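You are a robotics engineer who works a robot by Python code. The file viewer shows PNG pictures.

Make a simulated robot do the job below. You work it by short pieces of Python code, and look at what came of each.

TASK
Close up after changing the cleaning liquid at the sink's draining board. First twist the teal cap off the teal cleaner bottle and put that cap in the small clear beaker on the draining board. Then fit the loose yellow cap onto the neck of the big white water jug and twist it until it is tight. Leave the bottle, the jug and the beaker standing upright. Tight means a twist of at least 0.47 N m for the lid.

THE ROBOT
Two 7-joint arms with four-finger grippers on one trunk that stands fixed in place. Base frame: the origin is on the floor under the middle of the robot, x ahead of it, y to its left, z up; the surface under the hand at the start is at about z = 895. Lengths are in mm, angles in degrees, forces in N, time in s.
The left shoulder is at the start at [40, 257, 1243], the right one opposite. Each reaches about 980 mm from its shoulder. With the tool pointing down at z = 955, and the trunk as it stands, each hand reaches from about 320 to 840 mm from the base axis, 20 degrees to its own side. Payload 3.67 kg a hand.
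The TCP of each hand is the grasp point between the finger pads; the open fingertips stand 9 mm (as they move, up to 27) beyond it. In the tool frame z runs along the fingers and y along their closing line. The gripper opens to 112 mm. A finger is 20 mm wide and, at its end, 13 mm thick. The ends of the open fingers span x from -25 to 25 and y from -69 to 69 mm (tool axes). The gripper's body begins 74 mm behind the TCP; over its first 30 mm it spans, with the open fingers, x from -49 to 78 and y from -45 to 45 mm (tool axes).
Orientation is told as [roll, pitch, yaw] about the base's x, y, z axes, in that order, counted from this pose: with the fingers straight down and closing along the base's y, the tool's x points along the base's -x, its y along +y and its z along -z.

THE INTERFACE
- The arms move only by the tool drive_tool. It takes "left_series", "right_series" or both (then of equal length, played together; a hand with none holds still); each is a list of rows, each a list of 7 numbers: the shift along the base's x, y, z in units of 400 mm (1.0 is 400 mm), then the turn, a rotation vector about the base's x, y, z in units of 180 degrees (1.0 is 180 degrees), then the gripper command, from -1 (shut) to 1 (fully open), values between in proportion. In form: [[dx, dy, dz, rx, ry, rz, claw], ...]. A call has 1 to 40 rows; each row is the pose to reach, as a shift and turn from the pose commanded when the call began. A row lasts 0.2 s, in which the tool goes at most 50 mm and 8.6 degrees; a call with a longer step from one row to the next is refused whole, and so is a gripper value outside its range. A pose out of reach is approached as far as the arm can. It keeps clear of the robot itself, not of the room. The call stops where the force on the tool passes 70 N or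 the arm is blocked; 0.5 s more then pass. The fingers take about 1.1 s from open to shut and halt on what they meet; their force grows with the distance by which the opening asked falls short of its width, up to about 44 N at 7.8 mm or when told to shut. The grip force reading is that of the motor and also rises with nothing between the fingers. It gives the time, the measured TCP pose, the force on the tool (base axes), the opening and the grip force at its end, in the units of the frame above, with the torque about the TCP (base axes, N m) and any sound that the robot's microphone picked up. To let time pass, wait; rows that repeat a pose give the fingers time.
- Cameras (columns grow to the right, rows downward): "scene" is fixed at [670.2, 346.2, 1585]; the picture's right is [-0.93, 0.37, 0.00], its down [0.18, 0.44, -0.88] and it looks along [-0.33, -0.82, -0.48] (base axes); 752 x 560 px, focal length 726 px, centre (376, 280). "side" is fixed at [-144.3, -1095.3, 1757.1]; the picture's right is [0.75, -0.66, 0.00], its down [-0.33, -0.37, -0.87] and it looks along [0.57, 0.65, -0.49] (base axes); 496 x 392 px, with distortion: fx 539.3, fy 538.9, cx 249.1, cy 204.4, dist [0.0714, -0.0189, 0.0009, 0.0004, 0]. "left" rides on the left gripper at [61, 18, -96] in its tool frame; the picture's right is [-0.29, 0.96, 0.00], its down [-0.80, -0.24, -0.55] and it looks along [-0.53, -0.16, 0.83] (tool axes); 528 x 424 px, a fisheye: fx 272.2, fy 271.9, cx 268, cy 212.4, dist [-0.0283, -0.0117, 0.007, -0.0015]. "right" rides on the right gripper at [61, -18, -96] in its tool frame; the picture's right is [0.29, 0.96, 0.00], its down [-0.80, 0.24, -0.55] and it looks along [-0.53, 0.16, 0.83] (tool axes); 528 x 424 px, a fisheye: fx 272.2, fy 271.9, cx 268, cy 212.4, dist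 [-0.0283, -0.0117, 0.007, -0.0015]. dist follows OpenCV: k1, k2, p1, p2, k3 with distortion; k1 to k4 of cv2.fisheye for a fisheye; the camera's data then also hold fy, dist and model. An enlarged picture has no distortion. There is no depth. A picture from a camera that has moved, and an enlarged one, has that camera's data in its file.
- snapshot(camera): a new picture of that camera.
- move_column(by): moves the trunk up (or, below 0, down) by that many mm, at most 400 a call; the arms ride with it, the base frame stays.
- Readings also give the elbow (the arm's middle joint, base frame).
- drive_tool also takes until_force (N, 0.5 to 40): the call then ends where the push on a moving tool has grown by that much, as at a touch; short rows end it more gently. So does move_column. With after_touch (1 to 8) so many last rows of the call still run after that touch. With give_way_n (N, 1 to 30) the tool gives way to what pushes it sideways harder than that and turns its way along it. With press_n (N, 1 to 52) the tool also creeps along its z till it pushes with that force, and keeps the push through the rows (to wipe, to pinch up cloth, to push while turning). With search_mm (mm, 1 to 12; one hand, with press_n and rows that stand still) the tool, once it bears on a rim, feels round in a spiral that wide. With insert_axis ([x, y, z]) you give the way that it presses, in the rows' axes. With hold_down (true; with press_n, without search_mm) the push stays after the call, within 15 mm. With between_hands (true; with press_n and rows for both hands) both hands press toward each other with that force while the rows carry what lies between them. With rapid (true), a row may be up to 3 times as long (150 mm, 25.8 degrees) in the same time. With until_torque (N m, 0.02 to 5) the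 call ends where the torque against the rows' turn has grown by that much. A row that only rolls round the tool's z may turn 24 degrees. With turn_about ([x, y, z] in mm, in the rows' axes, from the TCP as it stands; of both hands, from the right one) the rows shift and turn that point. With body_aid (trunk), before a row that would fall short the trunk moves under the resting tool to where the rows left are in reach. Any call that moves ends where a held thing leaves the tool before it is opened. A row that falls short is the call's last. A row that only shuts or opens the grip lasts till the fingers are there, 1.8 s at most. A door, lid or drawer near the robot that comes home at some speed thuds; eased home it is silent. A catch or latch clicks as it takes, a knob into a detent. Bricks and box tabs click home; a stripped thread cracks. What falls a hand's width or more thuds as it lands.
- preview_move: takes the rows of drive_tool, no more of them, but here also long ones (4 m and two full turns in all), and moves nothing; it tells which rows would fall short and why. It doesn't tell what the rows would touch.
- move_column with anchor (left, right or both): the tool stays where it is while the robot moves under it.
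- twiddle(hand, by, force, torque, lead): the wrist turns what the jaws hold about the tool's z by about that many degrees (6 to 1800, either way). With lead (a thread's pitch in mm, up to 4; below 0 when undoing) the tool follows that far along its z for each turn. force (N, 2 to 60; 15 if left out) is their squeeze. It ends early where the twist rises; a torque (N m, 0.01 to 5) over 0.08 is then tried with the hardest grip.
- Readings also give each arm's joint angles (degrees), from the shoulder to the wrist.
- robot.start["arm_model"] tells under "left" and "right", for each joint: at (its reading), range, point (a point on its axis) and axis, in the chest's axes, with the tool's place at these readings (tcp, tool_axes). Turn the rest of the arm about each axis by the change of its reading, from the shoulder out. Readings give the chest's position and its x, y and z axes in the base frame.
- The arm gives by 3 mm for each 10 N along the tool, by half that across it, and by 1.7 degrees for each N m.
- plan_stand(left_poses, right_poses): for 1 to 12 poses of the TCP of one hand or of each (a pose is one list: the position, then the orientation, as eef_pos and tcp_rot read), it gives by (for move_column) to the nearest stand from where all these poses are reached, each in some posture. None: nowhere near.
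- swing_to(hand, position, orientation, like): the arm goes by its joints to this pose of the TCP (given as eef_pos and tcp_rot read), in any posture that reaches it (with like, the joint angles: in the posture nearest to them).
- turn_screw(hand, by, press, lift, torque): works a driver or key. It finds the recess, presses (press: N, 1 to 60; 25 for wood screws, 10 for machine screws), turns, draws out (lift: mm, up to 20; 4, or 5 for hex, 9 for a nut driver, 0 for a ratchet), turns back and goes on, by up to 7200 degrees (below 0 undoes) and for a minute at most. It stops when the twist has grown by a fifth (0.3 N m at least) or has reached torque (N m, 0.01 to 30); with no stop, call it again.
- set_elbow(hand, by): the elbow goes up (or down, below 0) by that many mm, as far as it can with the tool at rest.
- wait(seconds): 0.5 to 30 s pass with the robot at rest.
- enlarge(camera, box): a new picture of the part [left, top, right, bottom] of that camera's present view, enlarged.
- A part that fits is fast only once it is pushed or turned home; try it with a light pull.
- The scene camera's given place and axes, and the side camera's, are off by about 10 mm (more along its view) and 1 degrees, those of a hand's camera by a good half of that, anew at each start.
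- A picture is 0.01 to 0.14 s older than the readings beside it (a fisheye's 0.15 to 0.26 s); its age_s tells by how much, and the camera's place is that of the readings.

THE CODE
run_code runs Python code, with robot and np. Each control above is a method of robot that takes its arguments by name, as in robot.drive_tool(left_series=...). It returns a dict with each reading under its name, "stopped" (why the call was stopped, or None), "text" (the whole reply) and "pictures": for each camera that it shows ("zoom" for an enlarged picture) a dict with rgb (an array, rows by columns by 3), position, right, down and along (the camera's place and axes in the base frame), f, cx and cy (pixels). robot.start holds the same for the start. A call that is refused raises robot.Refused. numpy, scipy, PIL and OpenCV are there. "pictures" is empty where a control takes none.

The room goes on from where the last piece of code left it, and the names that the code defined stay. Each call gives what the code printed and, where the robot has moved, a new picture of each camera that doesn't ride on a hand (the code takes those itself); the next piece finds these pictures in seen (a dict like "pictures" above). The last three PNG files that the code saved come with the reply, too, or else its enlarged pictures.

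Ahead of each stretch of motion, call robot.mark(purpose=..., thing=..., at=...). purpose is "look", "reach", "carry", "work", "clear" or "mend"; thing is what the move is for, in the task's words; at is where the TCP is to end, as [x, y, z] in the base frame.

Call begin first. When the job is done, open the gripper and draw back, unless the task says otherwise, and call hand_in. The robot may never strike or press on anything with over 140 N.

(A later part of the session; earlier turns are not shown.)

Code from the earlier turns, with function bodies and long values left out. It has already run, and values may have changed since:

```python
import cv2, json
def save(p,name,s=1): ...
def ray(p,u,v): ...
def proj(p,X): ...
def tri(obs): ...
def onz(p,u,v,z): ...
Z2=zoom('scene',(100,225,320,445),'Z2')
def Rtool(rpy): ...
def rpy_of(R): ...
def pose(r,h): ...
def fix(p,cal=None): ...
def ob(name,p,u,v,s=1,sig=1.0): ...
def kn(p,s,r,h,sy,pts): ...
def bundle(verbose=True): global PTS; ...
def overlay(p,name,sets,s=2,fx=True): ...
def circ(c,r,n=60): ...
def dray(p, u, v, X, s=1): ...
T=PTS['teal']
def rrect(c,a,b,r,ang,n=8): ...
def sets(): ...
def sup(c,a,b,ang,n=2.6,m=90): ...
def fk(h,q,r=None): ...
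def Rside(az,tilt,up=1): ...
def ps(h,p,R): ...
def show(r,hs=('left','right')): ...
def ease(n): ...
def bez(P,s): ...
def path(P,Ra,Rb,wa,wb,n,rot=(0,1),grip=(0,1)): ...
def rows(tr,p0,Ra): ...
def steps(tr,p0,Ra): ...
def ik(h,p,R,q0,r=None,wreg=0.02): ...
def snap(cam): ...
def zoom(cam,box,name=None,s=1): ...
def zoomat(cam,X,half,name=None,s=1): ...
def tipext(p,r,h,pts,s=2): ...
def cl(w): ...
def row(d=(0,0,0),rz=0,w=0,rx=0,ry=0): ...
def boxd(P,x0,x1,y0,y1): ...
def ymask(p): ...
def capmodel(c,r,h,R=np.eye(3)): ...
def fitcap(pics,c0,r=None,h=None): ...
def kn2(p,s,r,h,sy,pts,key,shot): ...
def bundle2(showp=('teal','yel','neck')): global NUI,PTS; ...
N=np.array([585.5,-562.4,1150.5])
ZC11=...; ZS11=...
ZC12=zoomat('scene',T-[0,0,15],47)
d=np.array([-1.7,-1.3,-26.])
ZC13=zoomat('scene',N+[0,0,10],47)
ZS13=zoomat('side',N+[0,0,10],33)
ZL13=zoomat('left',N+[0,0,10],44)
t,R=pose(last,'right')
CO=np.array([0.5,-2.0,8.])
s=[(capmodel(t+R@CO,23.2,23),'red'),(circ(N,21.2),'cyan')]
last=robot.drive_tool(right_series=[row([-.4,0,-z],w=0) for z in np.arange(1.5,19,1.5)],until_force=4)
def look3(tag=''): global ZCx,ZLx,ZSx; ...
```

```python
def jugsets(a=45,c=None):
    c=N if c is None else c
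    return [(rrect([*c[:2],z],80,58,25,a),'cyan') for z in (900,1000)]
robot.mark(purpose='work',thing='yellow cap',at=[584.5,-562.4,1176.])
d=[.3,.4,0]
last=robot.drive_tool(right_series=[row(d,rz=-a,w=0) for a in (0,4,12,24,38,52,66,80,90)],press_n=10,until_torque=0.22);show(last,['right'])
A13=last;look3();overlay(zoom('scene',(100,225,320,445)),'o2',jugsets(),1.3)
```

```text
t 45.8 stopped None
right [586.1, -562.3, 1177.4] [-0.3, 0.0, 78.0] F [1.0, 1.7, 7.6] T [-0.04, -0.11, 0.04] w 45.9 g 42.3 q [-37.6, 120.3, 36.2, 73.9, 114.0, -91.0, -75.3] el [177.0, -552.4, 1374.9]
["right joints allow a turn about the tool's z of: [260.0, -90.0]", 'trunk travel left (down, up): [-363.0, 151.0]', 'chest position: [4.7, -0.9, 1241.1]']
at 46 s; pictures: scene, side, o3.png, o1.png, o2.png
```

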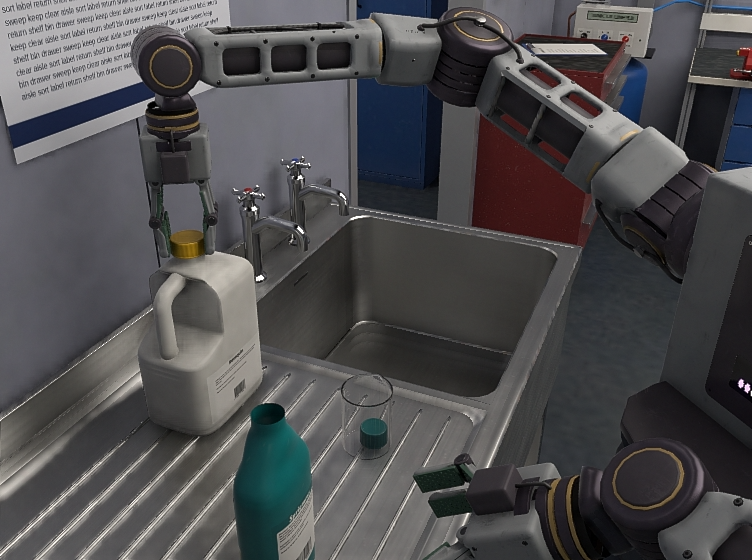

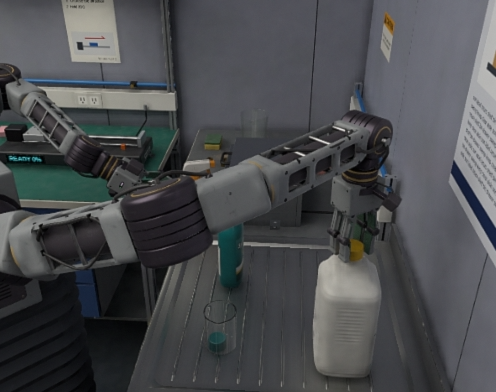

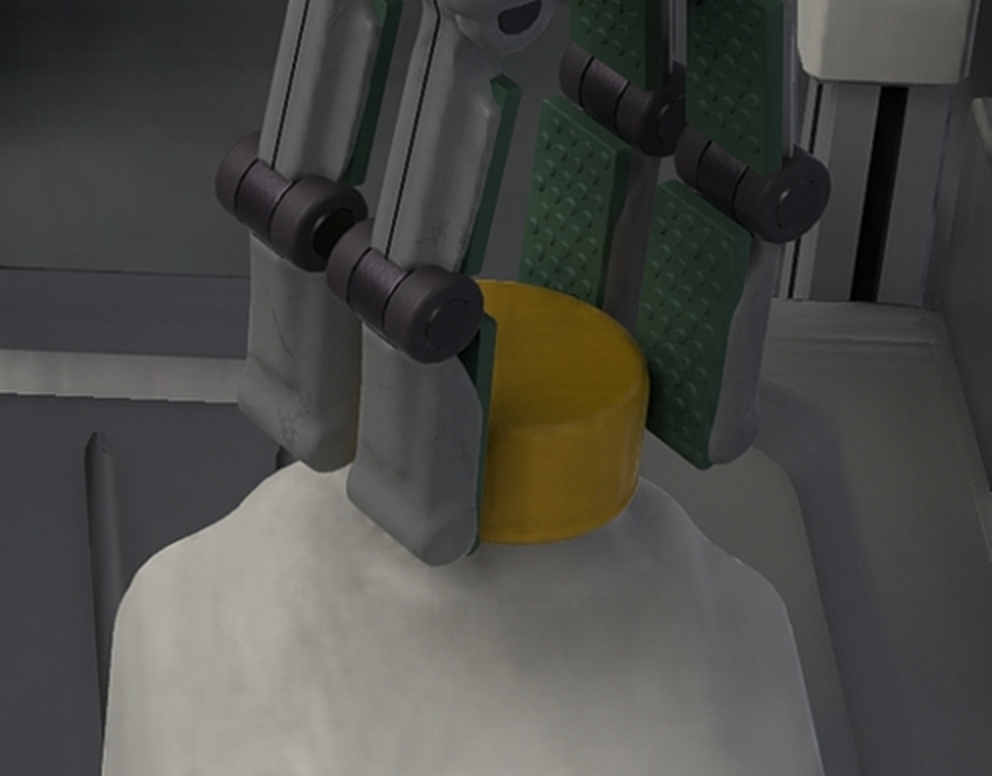

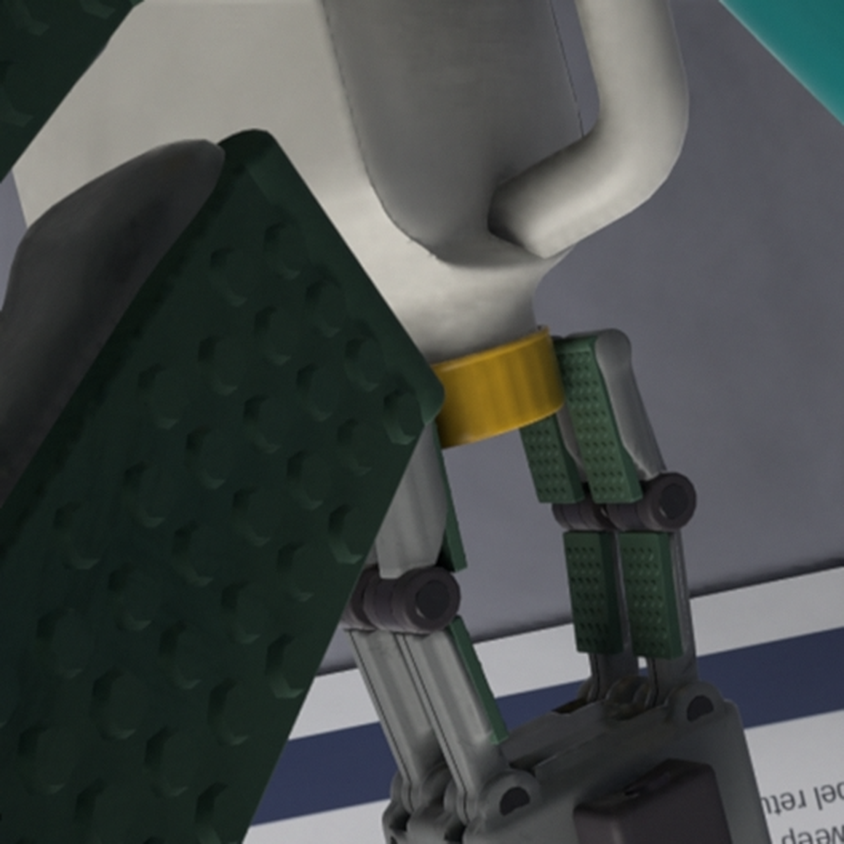

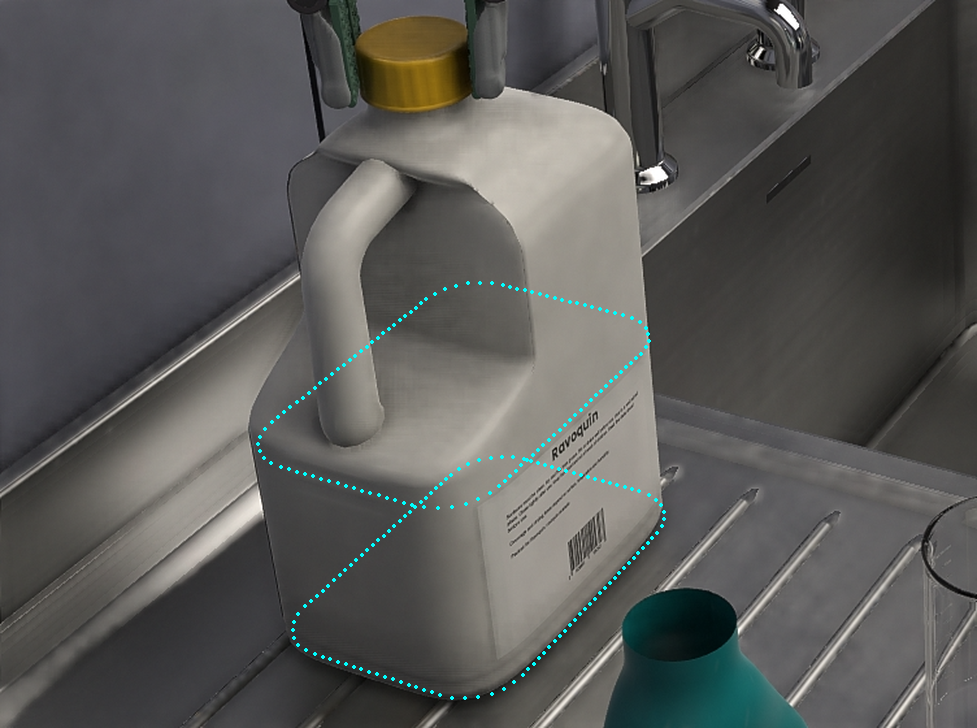

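```python
def jugshift():
    z=zoom('scene',(100,225,320,445));a=cv2.cvtColor(Z2['rgb'],cv2.COLOR_RGB2GRAY);b=cv2.cvtColor(z['rgb'],cv2.COLOR_RGB2GRAY);out=[]
    for x0,y0,x1,y1 in ((415,308,470,360),(235,290,305,355)):
        m=cv2.matchTemplate(b,a[y0:y1,x0:x1],cv2.TM_CCOEFF_NORMED);_,v,_,l=cv2.minMaxLoc(m);out.append((l[0]-x0,l[1]-y0,round(v,2)))
    print('label, handle shift px (1.8 px/mm)',out);overlay(z,'o2',jugsets(),1.3)
last=robot.drive_tool(right_series=[row(rz=-a,w=0) for a in (6,18,33,48,63,78,93,108,123,138,150,160)],press_n=15,until_torque=0.22);show(last,['right'])
A14=last;look3();jugshift()
```

```text
t 49.4 stopped stopped in row 12 (right hand): the torque grew by the amount asked; the commanded pose is now the measured one
right [585.7, -564.1, 1176.0] [0.2, 0.2, -81.3] F [1.4, 1.3, 1.4] T [0.0, -0.03, 0.03] w 45.9 g 41.9 q [-30.6, 127.7, 20.1, 73.7, 125.2, -84.7, 80.1] el [178.3, -528.9, 1418.9]
["right joints allow a turn about the tool's z of: [100.0, -250.0]", 'trunk travel left (down, up): [-363.0, 151.0]', 'chest position: [5.0, -1.8, 1240.3]', 'stopped in row 12 (right hand): the torque grew by the amount asked; the commanded pose is now the measured one']
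label, handle shift px (1.8 px/mm) [(0, 0, 1.0), (0, 0, 1.0)]
at 49 s; pictures: scene, side, o3.png, o1.png, o2.png
```

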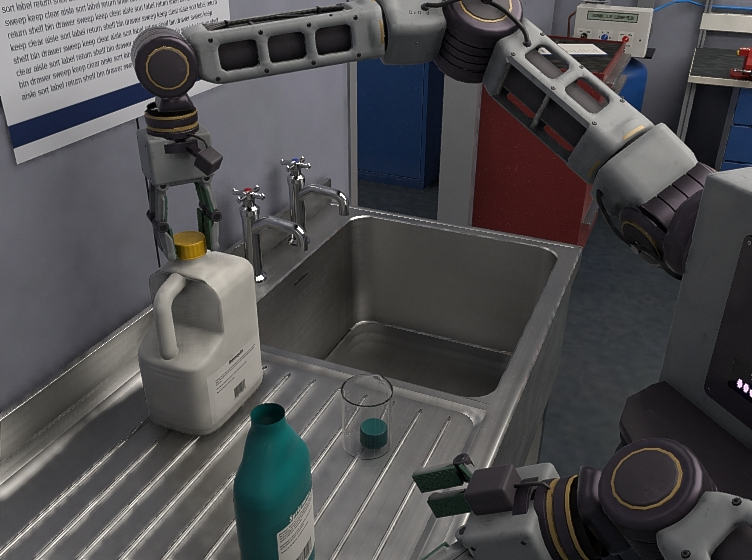

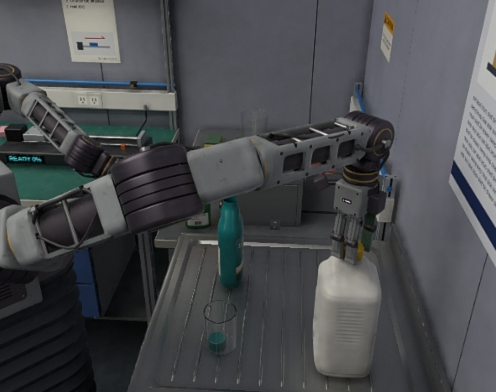

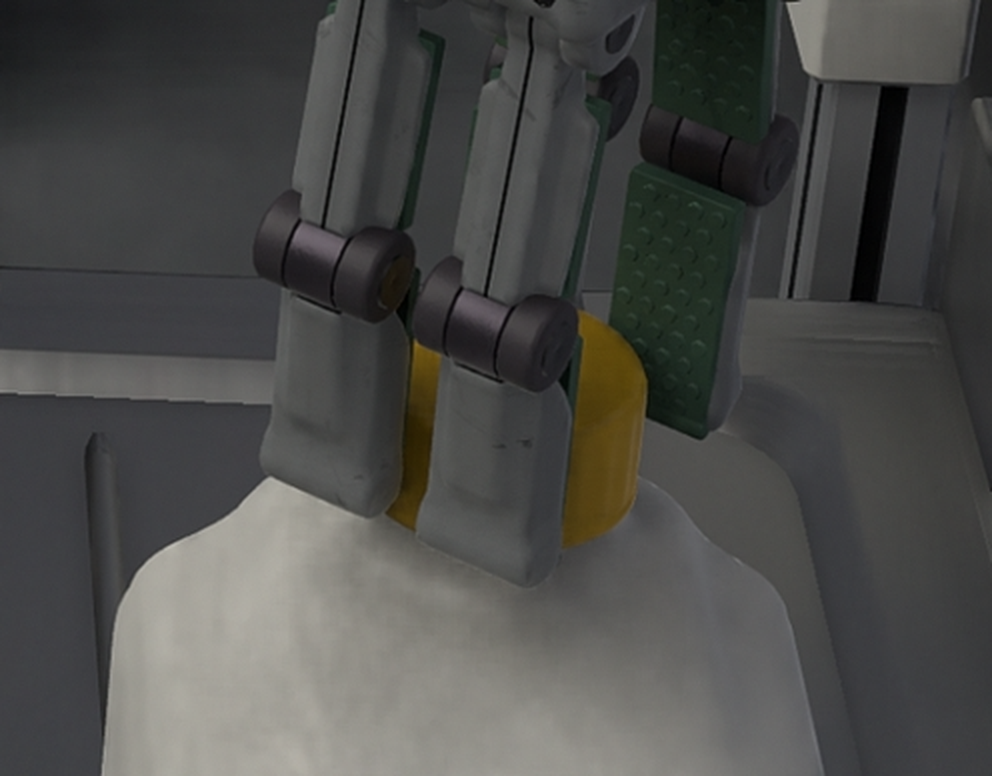

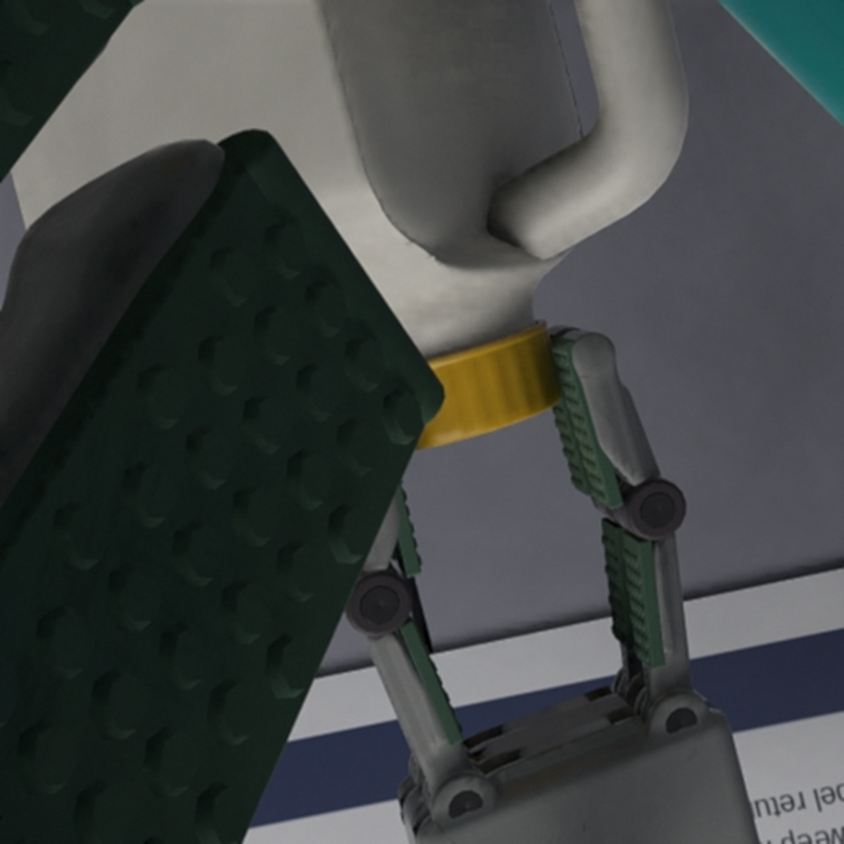

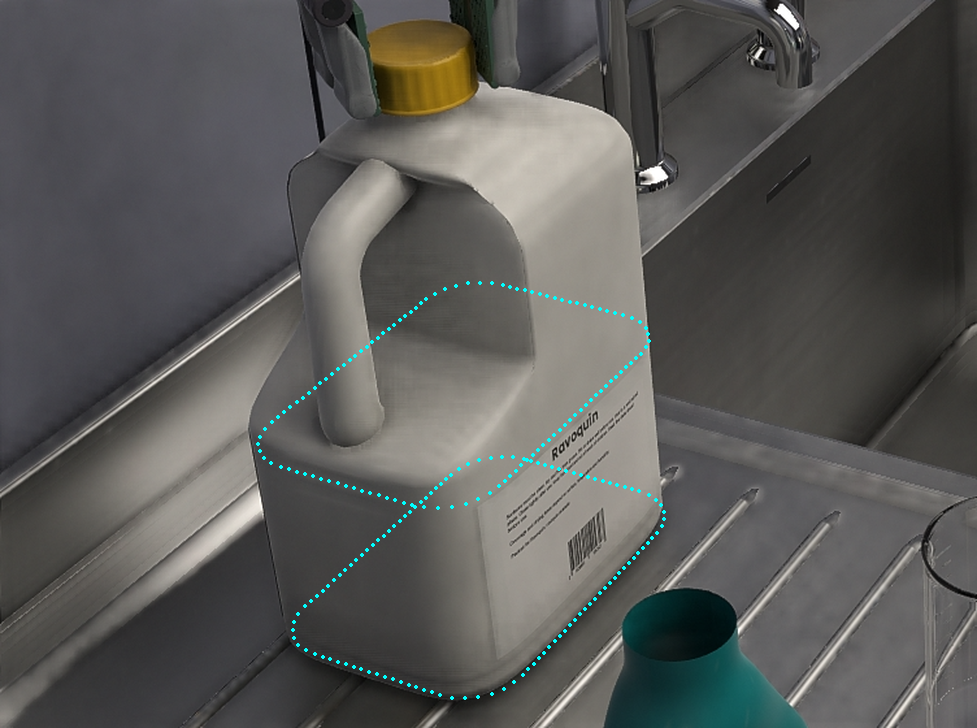

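```python
last=robot.drive_tool(right_series=[row(rz=-a,w=0) for a in (0,0.5,1.5,3,4.5,6,7.5,9,10)],press_n=20,until_torque=0.68);show(last,['right'])
A15=last;jugshift()
```

```text
t 53.4 stopped None
right [585.5, -564.0, 1176.0] [0.0, 0.3, -89.6] F [-1.5, -3.0, 20.9] T [0.05, 0.3, 0.58] w 45.9 g 41.6 q [-31.3, 128.4, 19.5, 72.9, 126.3, -84.3, 87.8] el [181.6, -525.7, 1419.6]
["right joints allow a turn about the tool's z of: [90.0, -260.0]", 'trunk travel left (down, up): [-363.0, 151.0]', 'chest position: [1.8, -0.7, 1241.2]']
label, handle shift px (1.8 px/mm) [(0, 0, 1.0), (0, 0, 1.0)]
at 53 s; pictures: scene, side, o2.png
```

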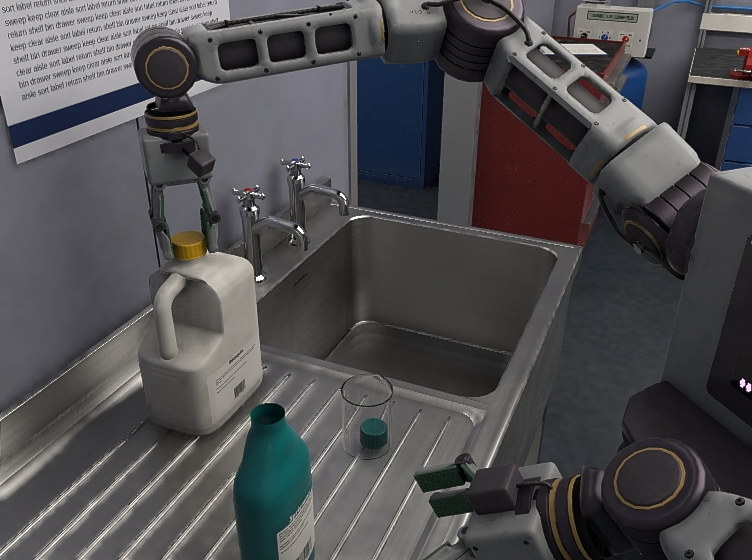

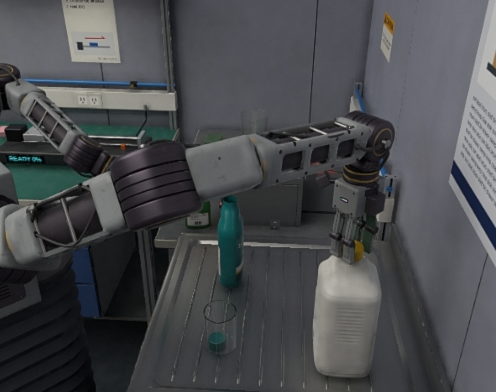

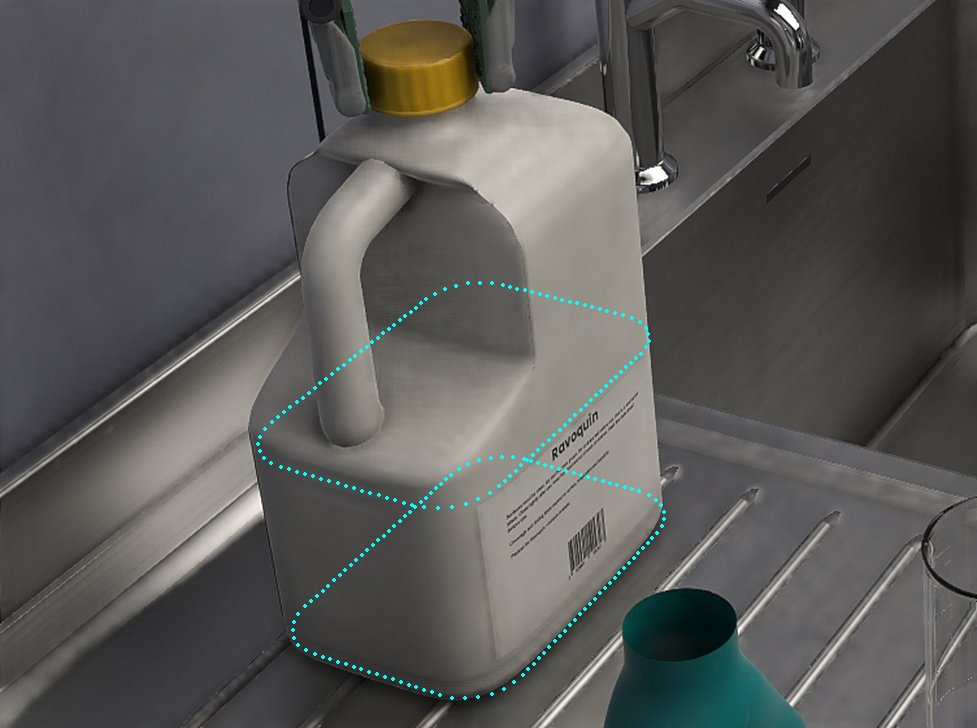

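```python
last=robot.drive_tool(right_series=[row(rz=-a,w=0) for a in (1,2.5,4,4.5)],press_n=20,until_torque=0.3);show(last,['right'])
A16=last;look3();jugshift()
```

```text
t 54.5 stopped None
right [585.6, -563.9, 1176.0] [-0.2, 0.3, -94.2] F [-2.6, -2.8, 19.3] T [0.11, 0.39, 0.75] w 45.9 g 41.1 q [-31.1, 128.8, 19.0, 72.8, 126.8, -84.2, 92.1] el [184.8, -525.3, 1422.3]
["right joints allow a turn about the tool's z of: [90.0, -270.0]", 'trunk travel left (down, up): [-363.0, 151.0]', 'chest position: [2.2, -0.9, 1241.2]']
label, handle shift px (1.8 px/mm) [(0, 0, 1.0), (0, 0, 1.0)]
at 54 s; pictures: scene, side, o3.png, o1.png, o2.png
```

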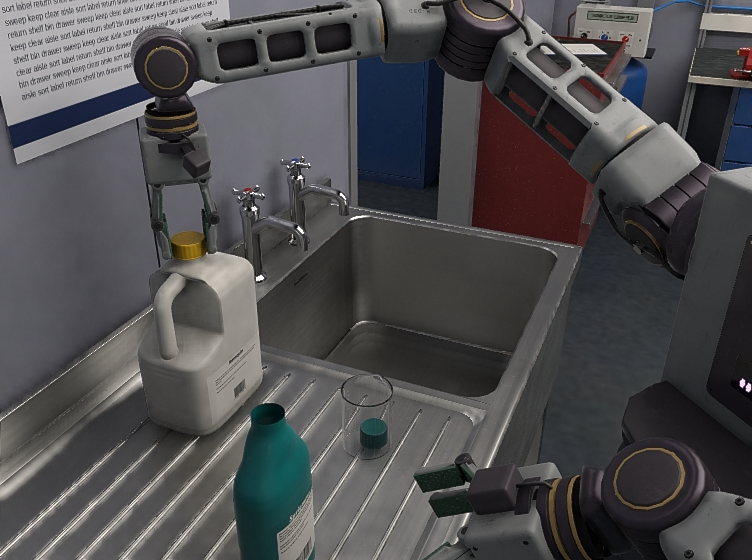

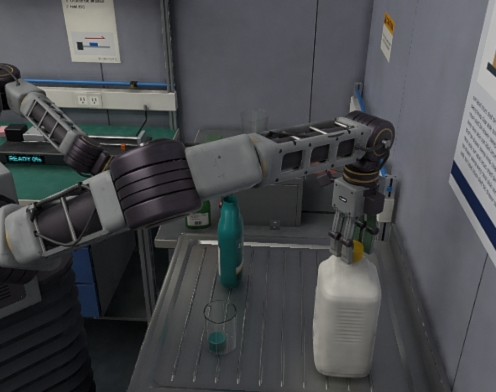

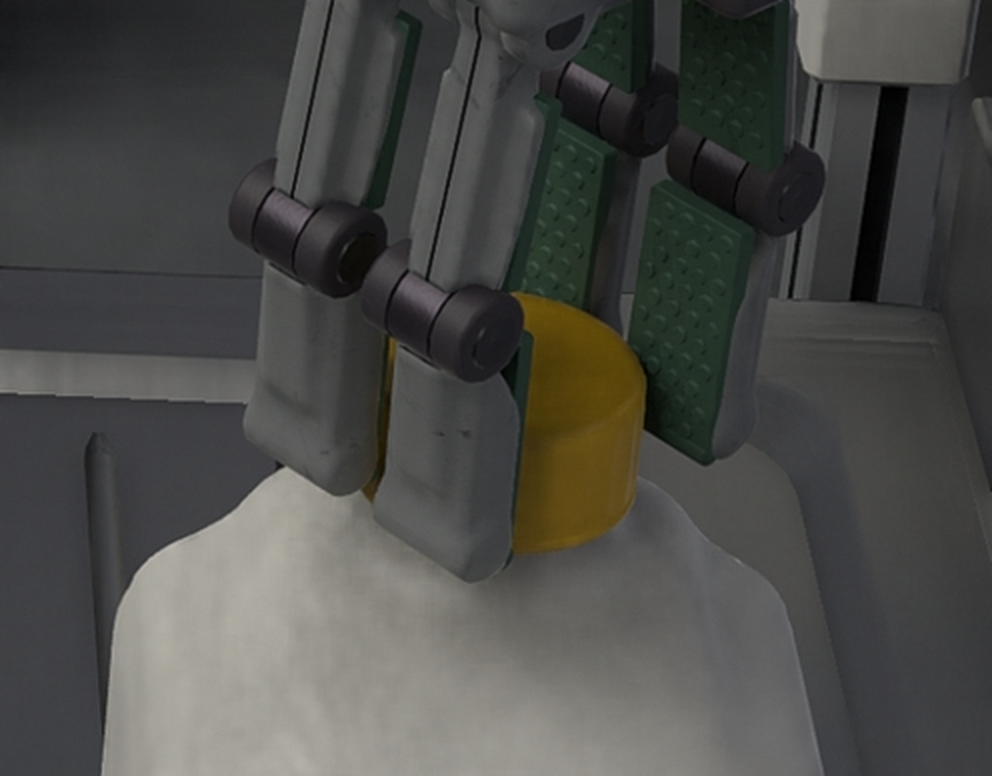

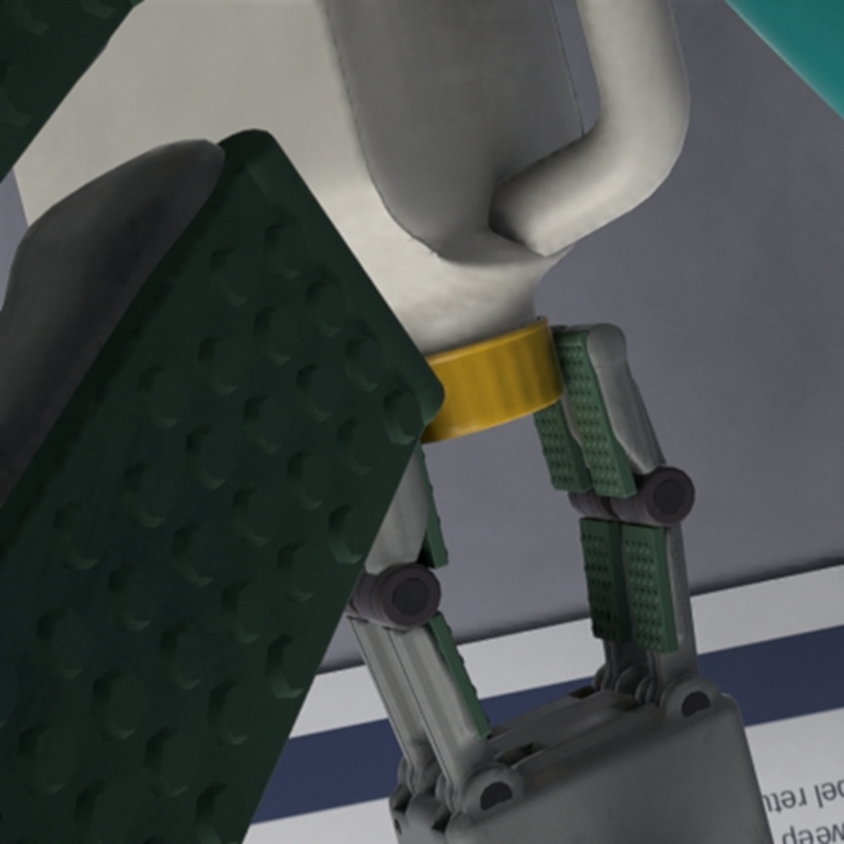

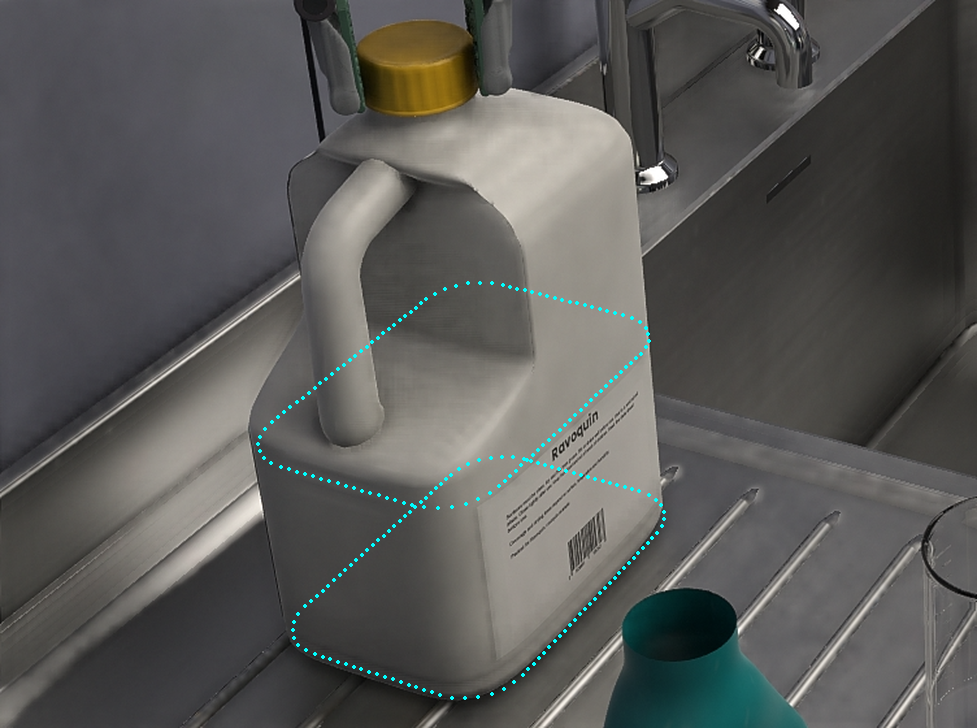

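```python
pr,Rr=pose(last,'right');p1=pr+[0,0,6];E=pr+[-60,40,110]
trR=[(pr+[0,0,4],Rr,42),(p1,Rr,56),(p1,Rr,68)]+path([p1,p1+[0,0,60],E+[25,-17,-10],E],Rr,Rr,72,112,7,grip=(0,.7))
print(steps(trR,pr,Rr));pv=robot.preview_move(right_series=rows(trR,pr,Rr));print(pv['text'])
if pv['text'].startswith('every'):
    robot.mark(purpose='clear',thing='yellow cap',at=[float(v) for v in E])
    last=robot.drive_tool(right_series=rows(trR,pr,Rr));show(last)
    look3();jugshift()
    s=[(capmodel(N+[0,0,18],23.2,23),'red')]
    overlay(ZCx,'o2',s,1.3);overlay(ZSx,'o3',s,2);overlay(ZLx,'o1',[(capmodel(N+[0,0,22.5],23.2,23),'red')],1.6)
```

```text
(np.float64(29.4), np.float64(0.0))
every row is in reach
t 57.0 stopped None
left [484.1, -48.2, 1089.2] [0.1, -58.0, -45.1] F [-0.5, -0.1, -0.5] T [0.0, 0.04, -0.01] w 112.0 g 0.1 q [101.5, 43.9, -105.9, 134.7, -146.0, 46.0, -106.3] el [309.9, 476.0, 1286.0]
right [526.4, -525.0, 1275.3] [0.1, 0.1, -95.8] F [0.9, 0.2, -0.2] T [0.01, -0.01, 0.0] w 111.7 g 0.1 q [-13.5, 127.5, 17.4, 82.9, 126.0, -94.2, 100.5] el [121.3, -529.9, 1450.1]
["right joints allow a turn about the tool's z of: [80.0, -280.0]", 'trunk travel left (down, up): [-363.0, 151.0]', 'chest position: [4.6, -1.2, 1240.1]']
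label, handle shift px (1.8 px/mm) [(0, 0, 1.0), (0, 0, 1.0)]
at 57 s; pictures: scene, side, o2.png, o3.png, o1.png
```

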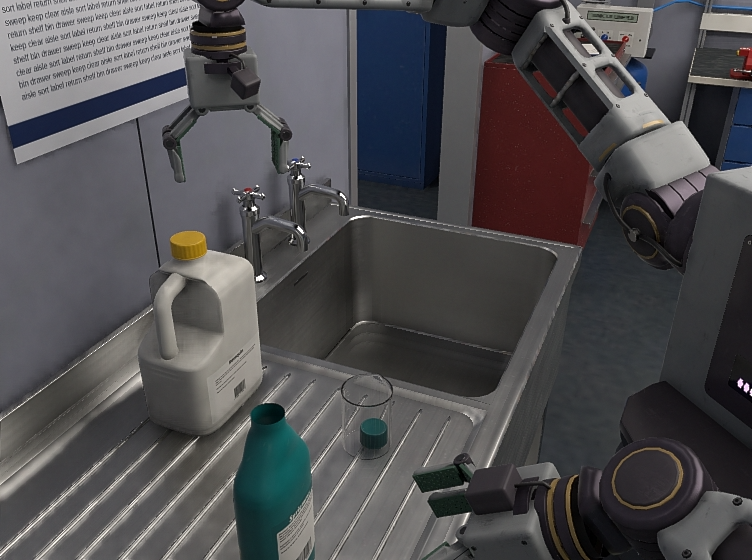

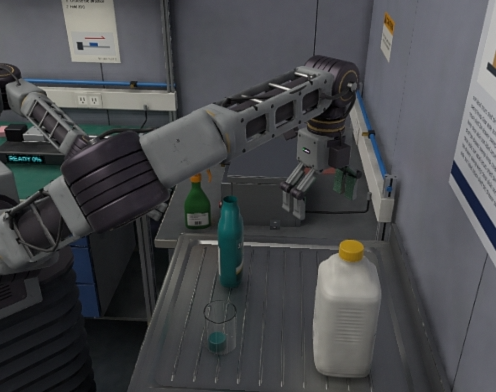

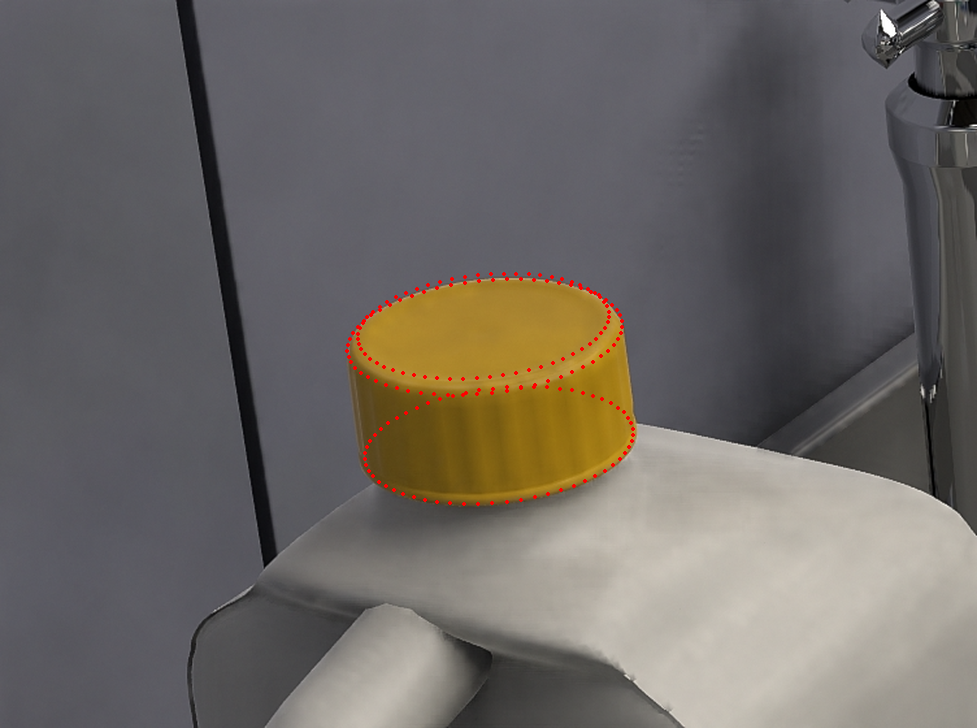

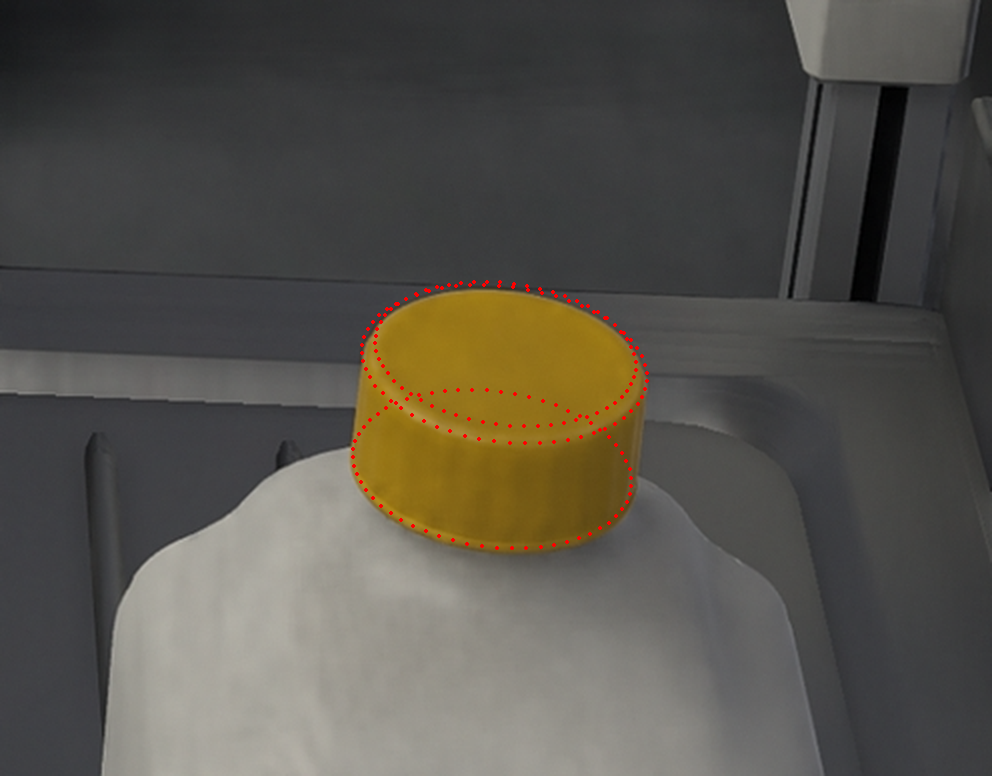

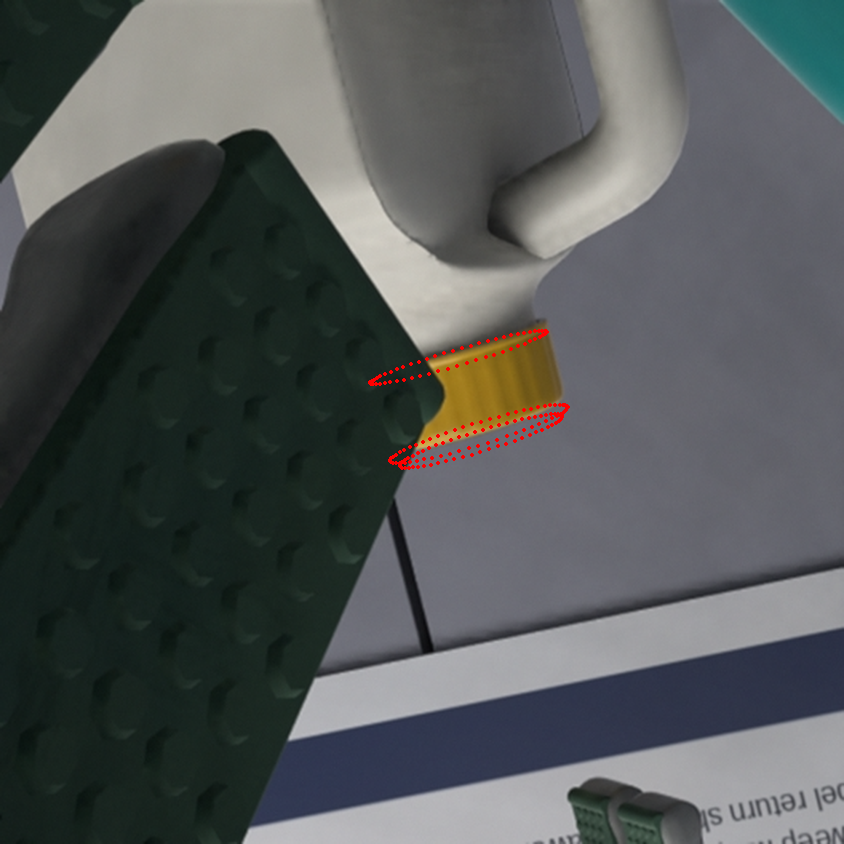

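Request:
hand_in()

```text
Handed in.
```

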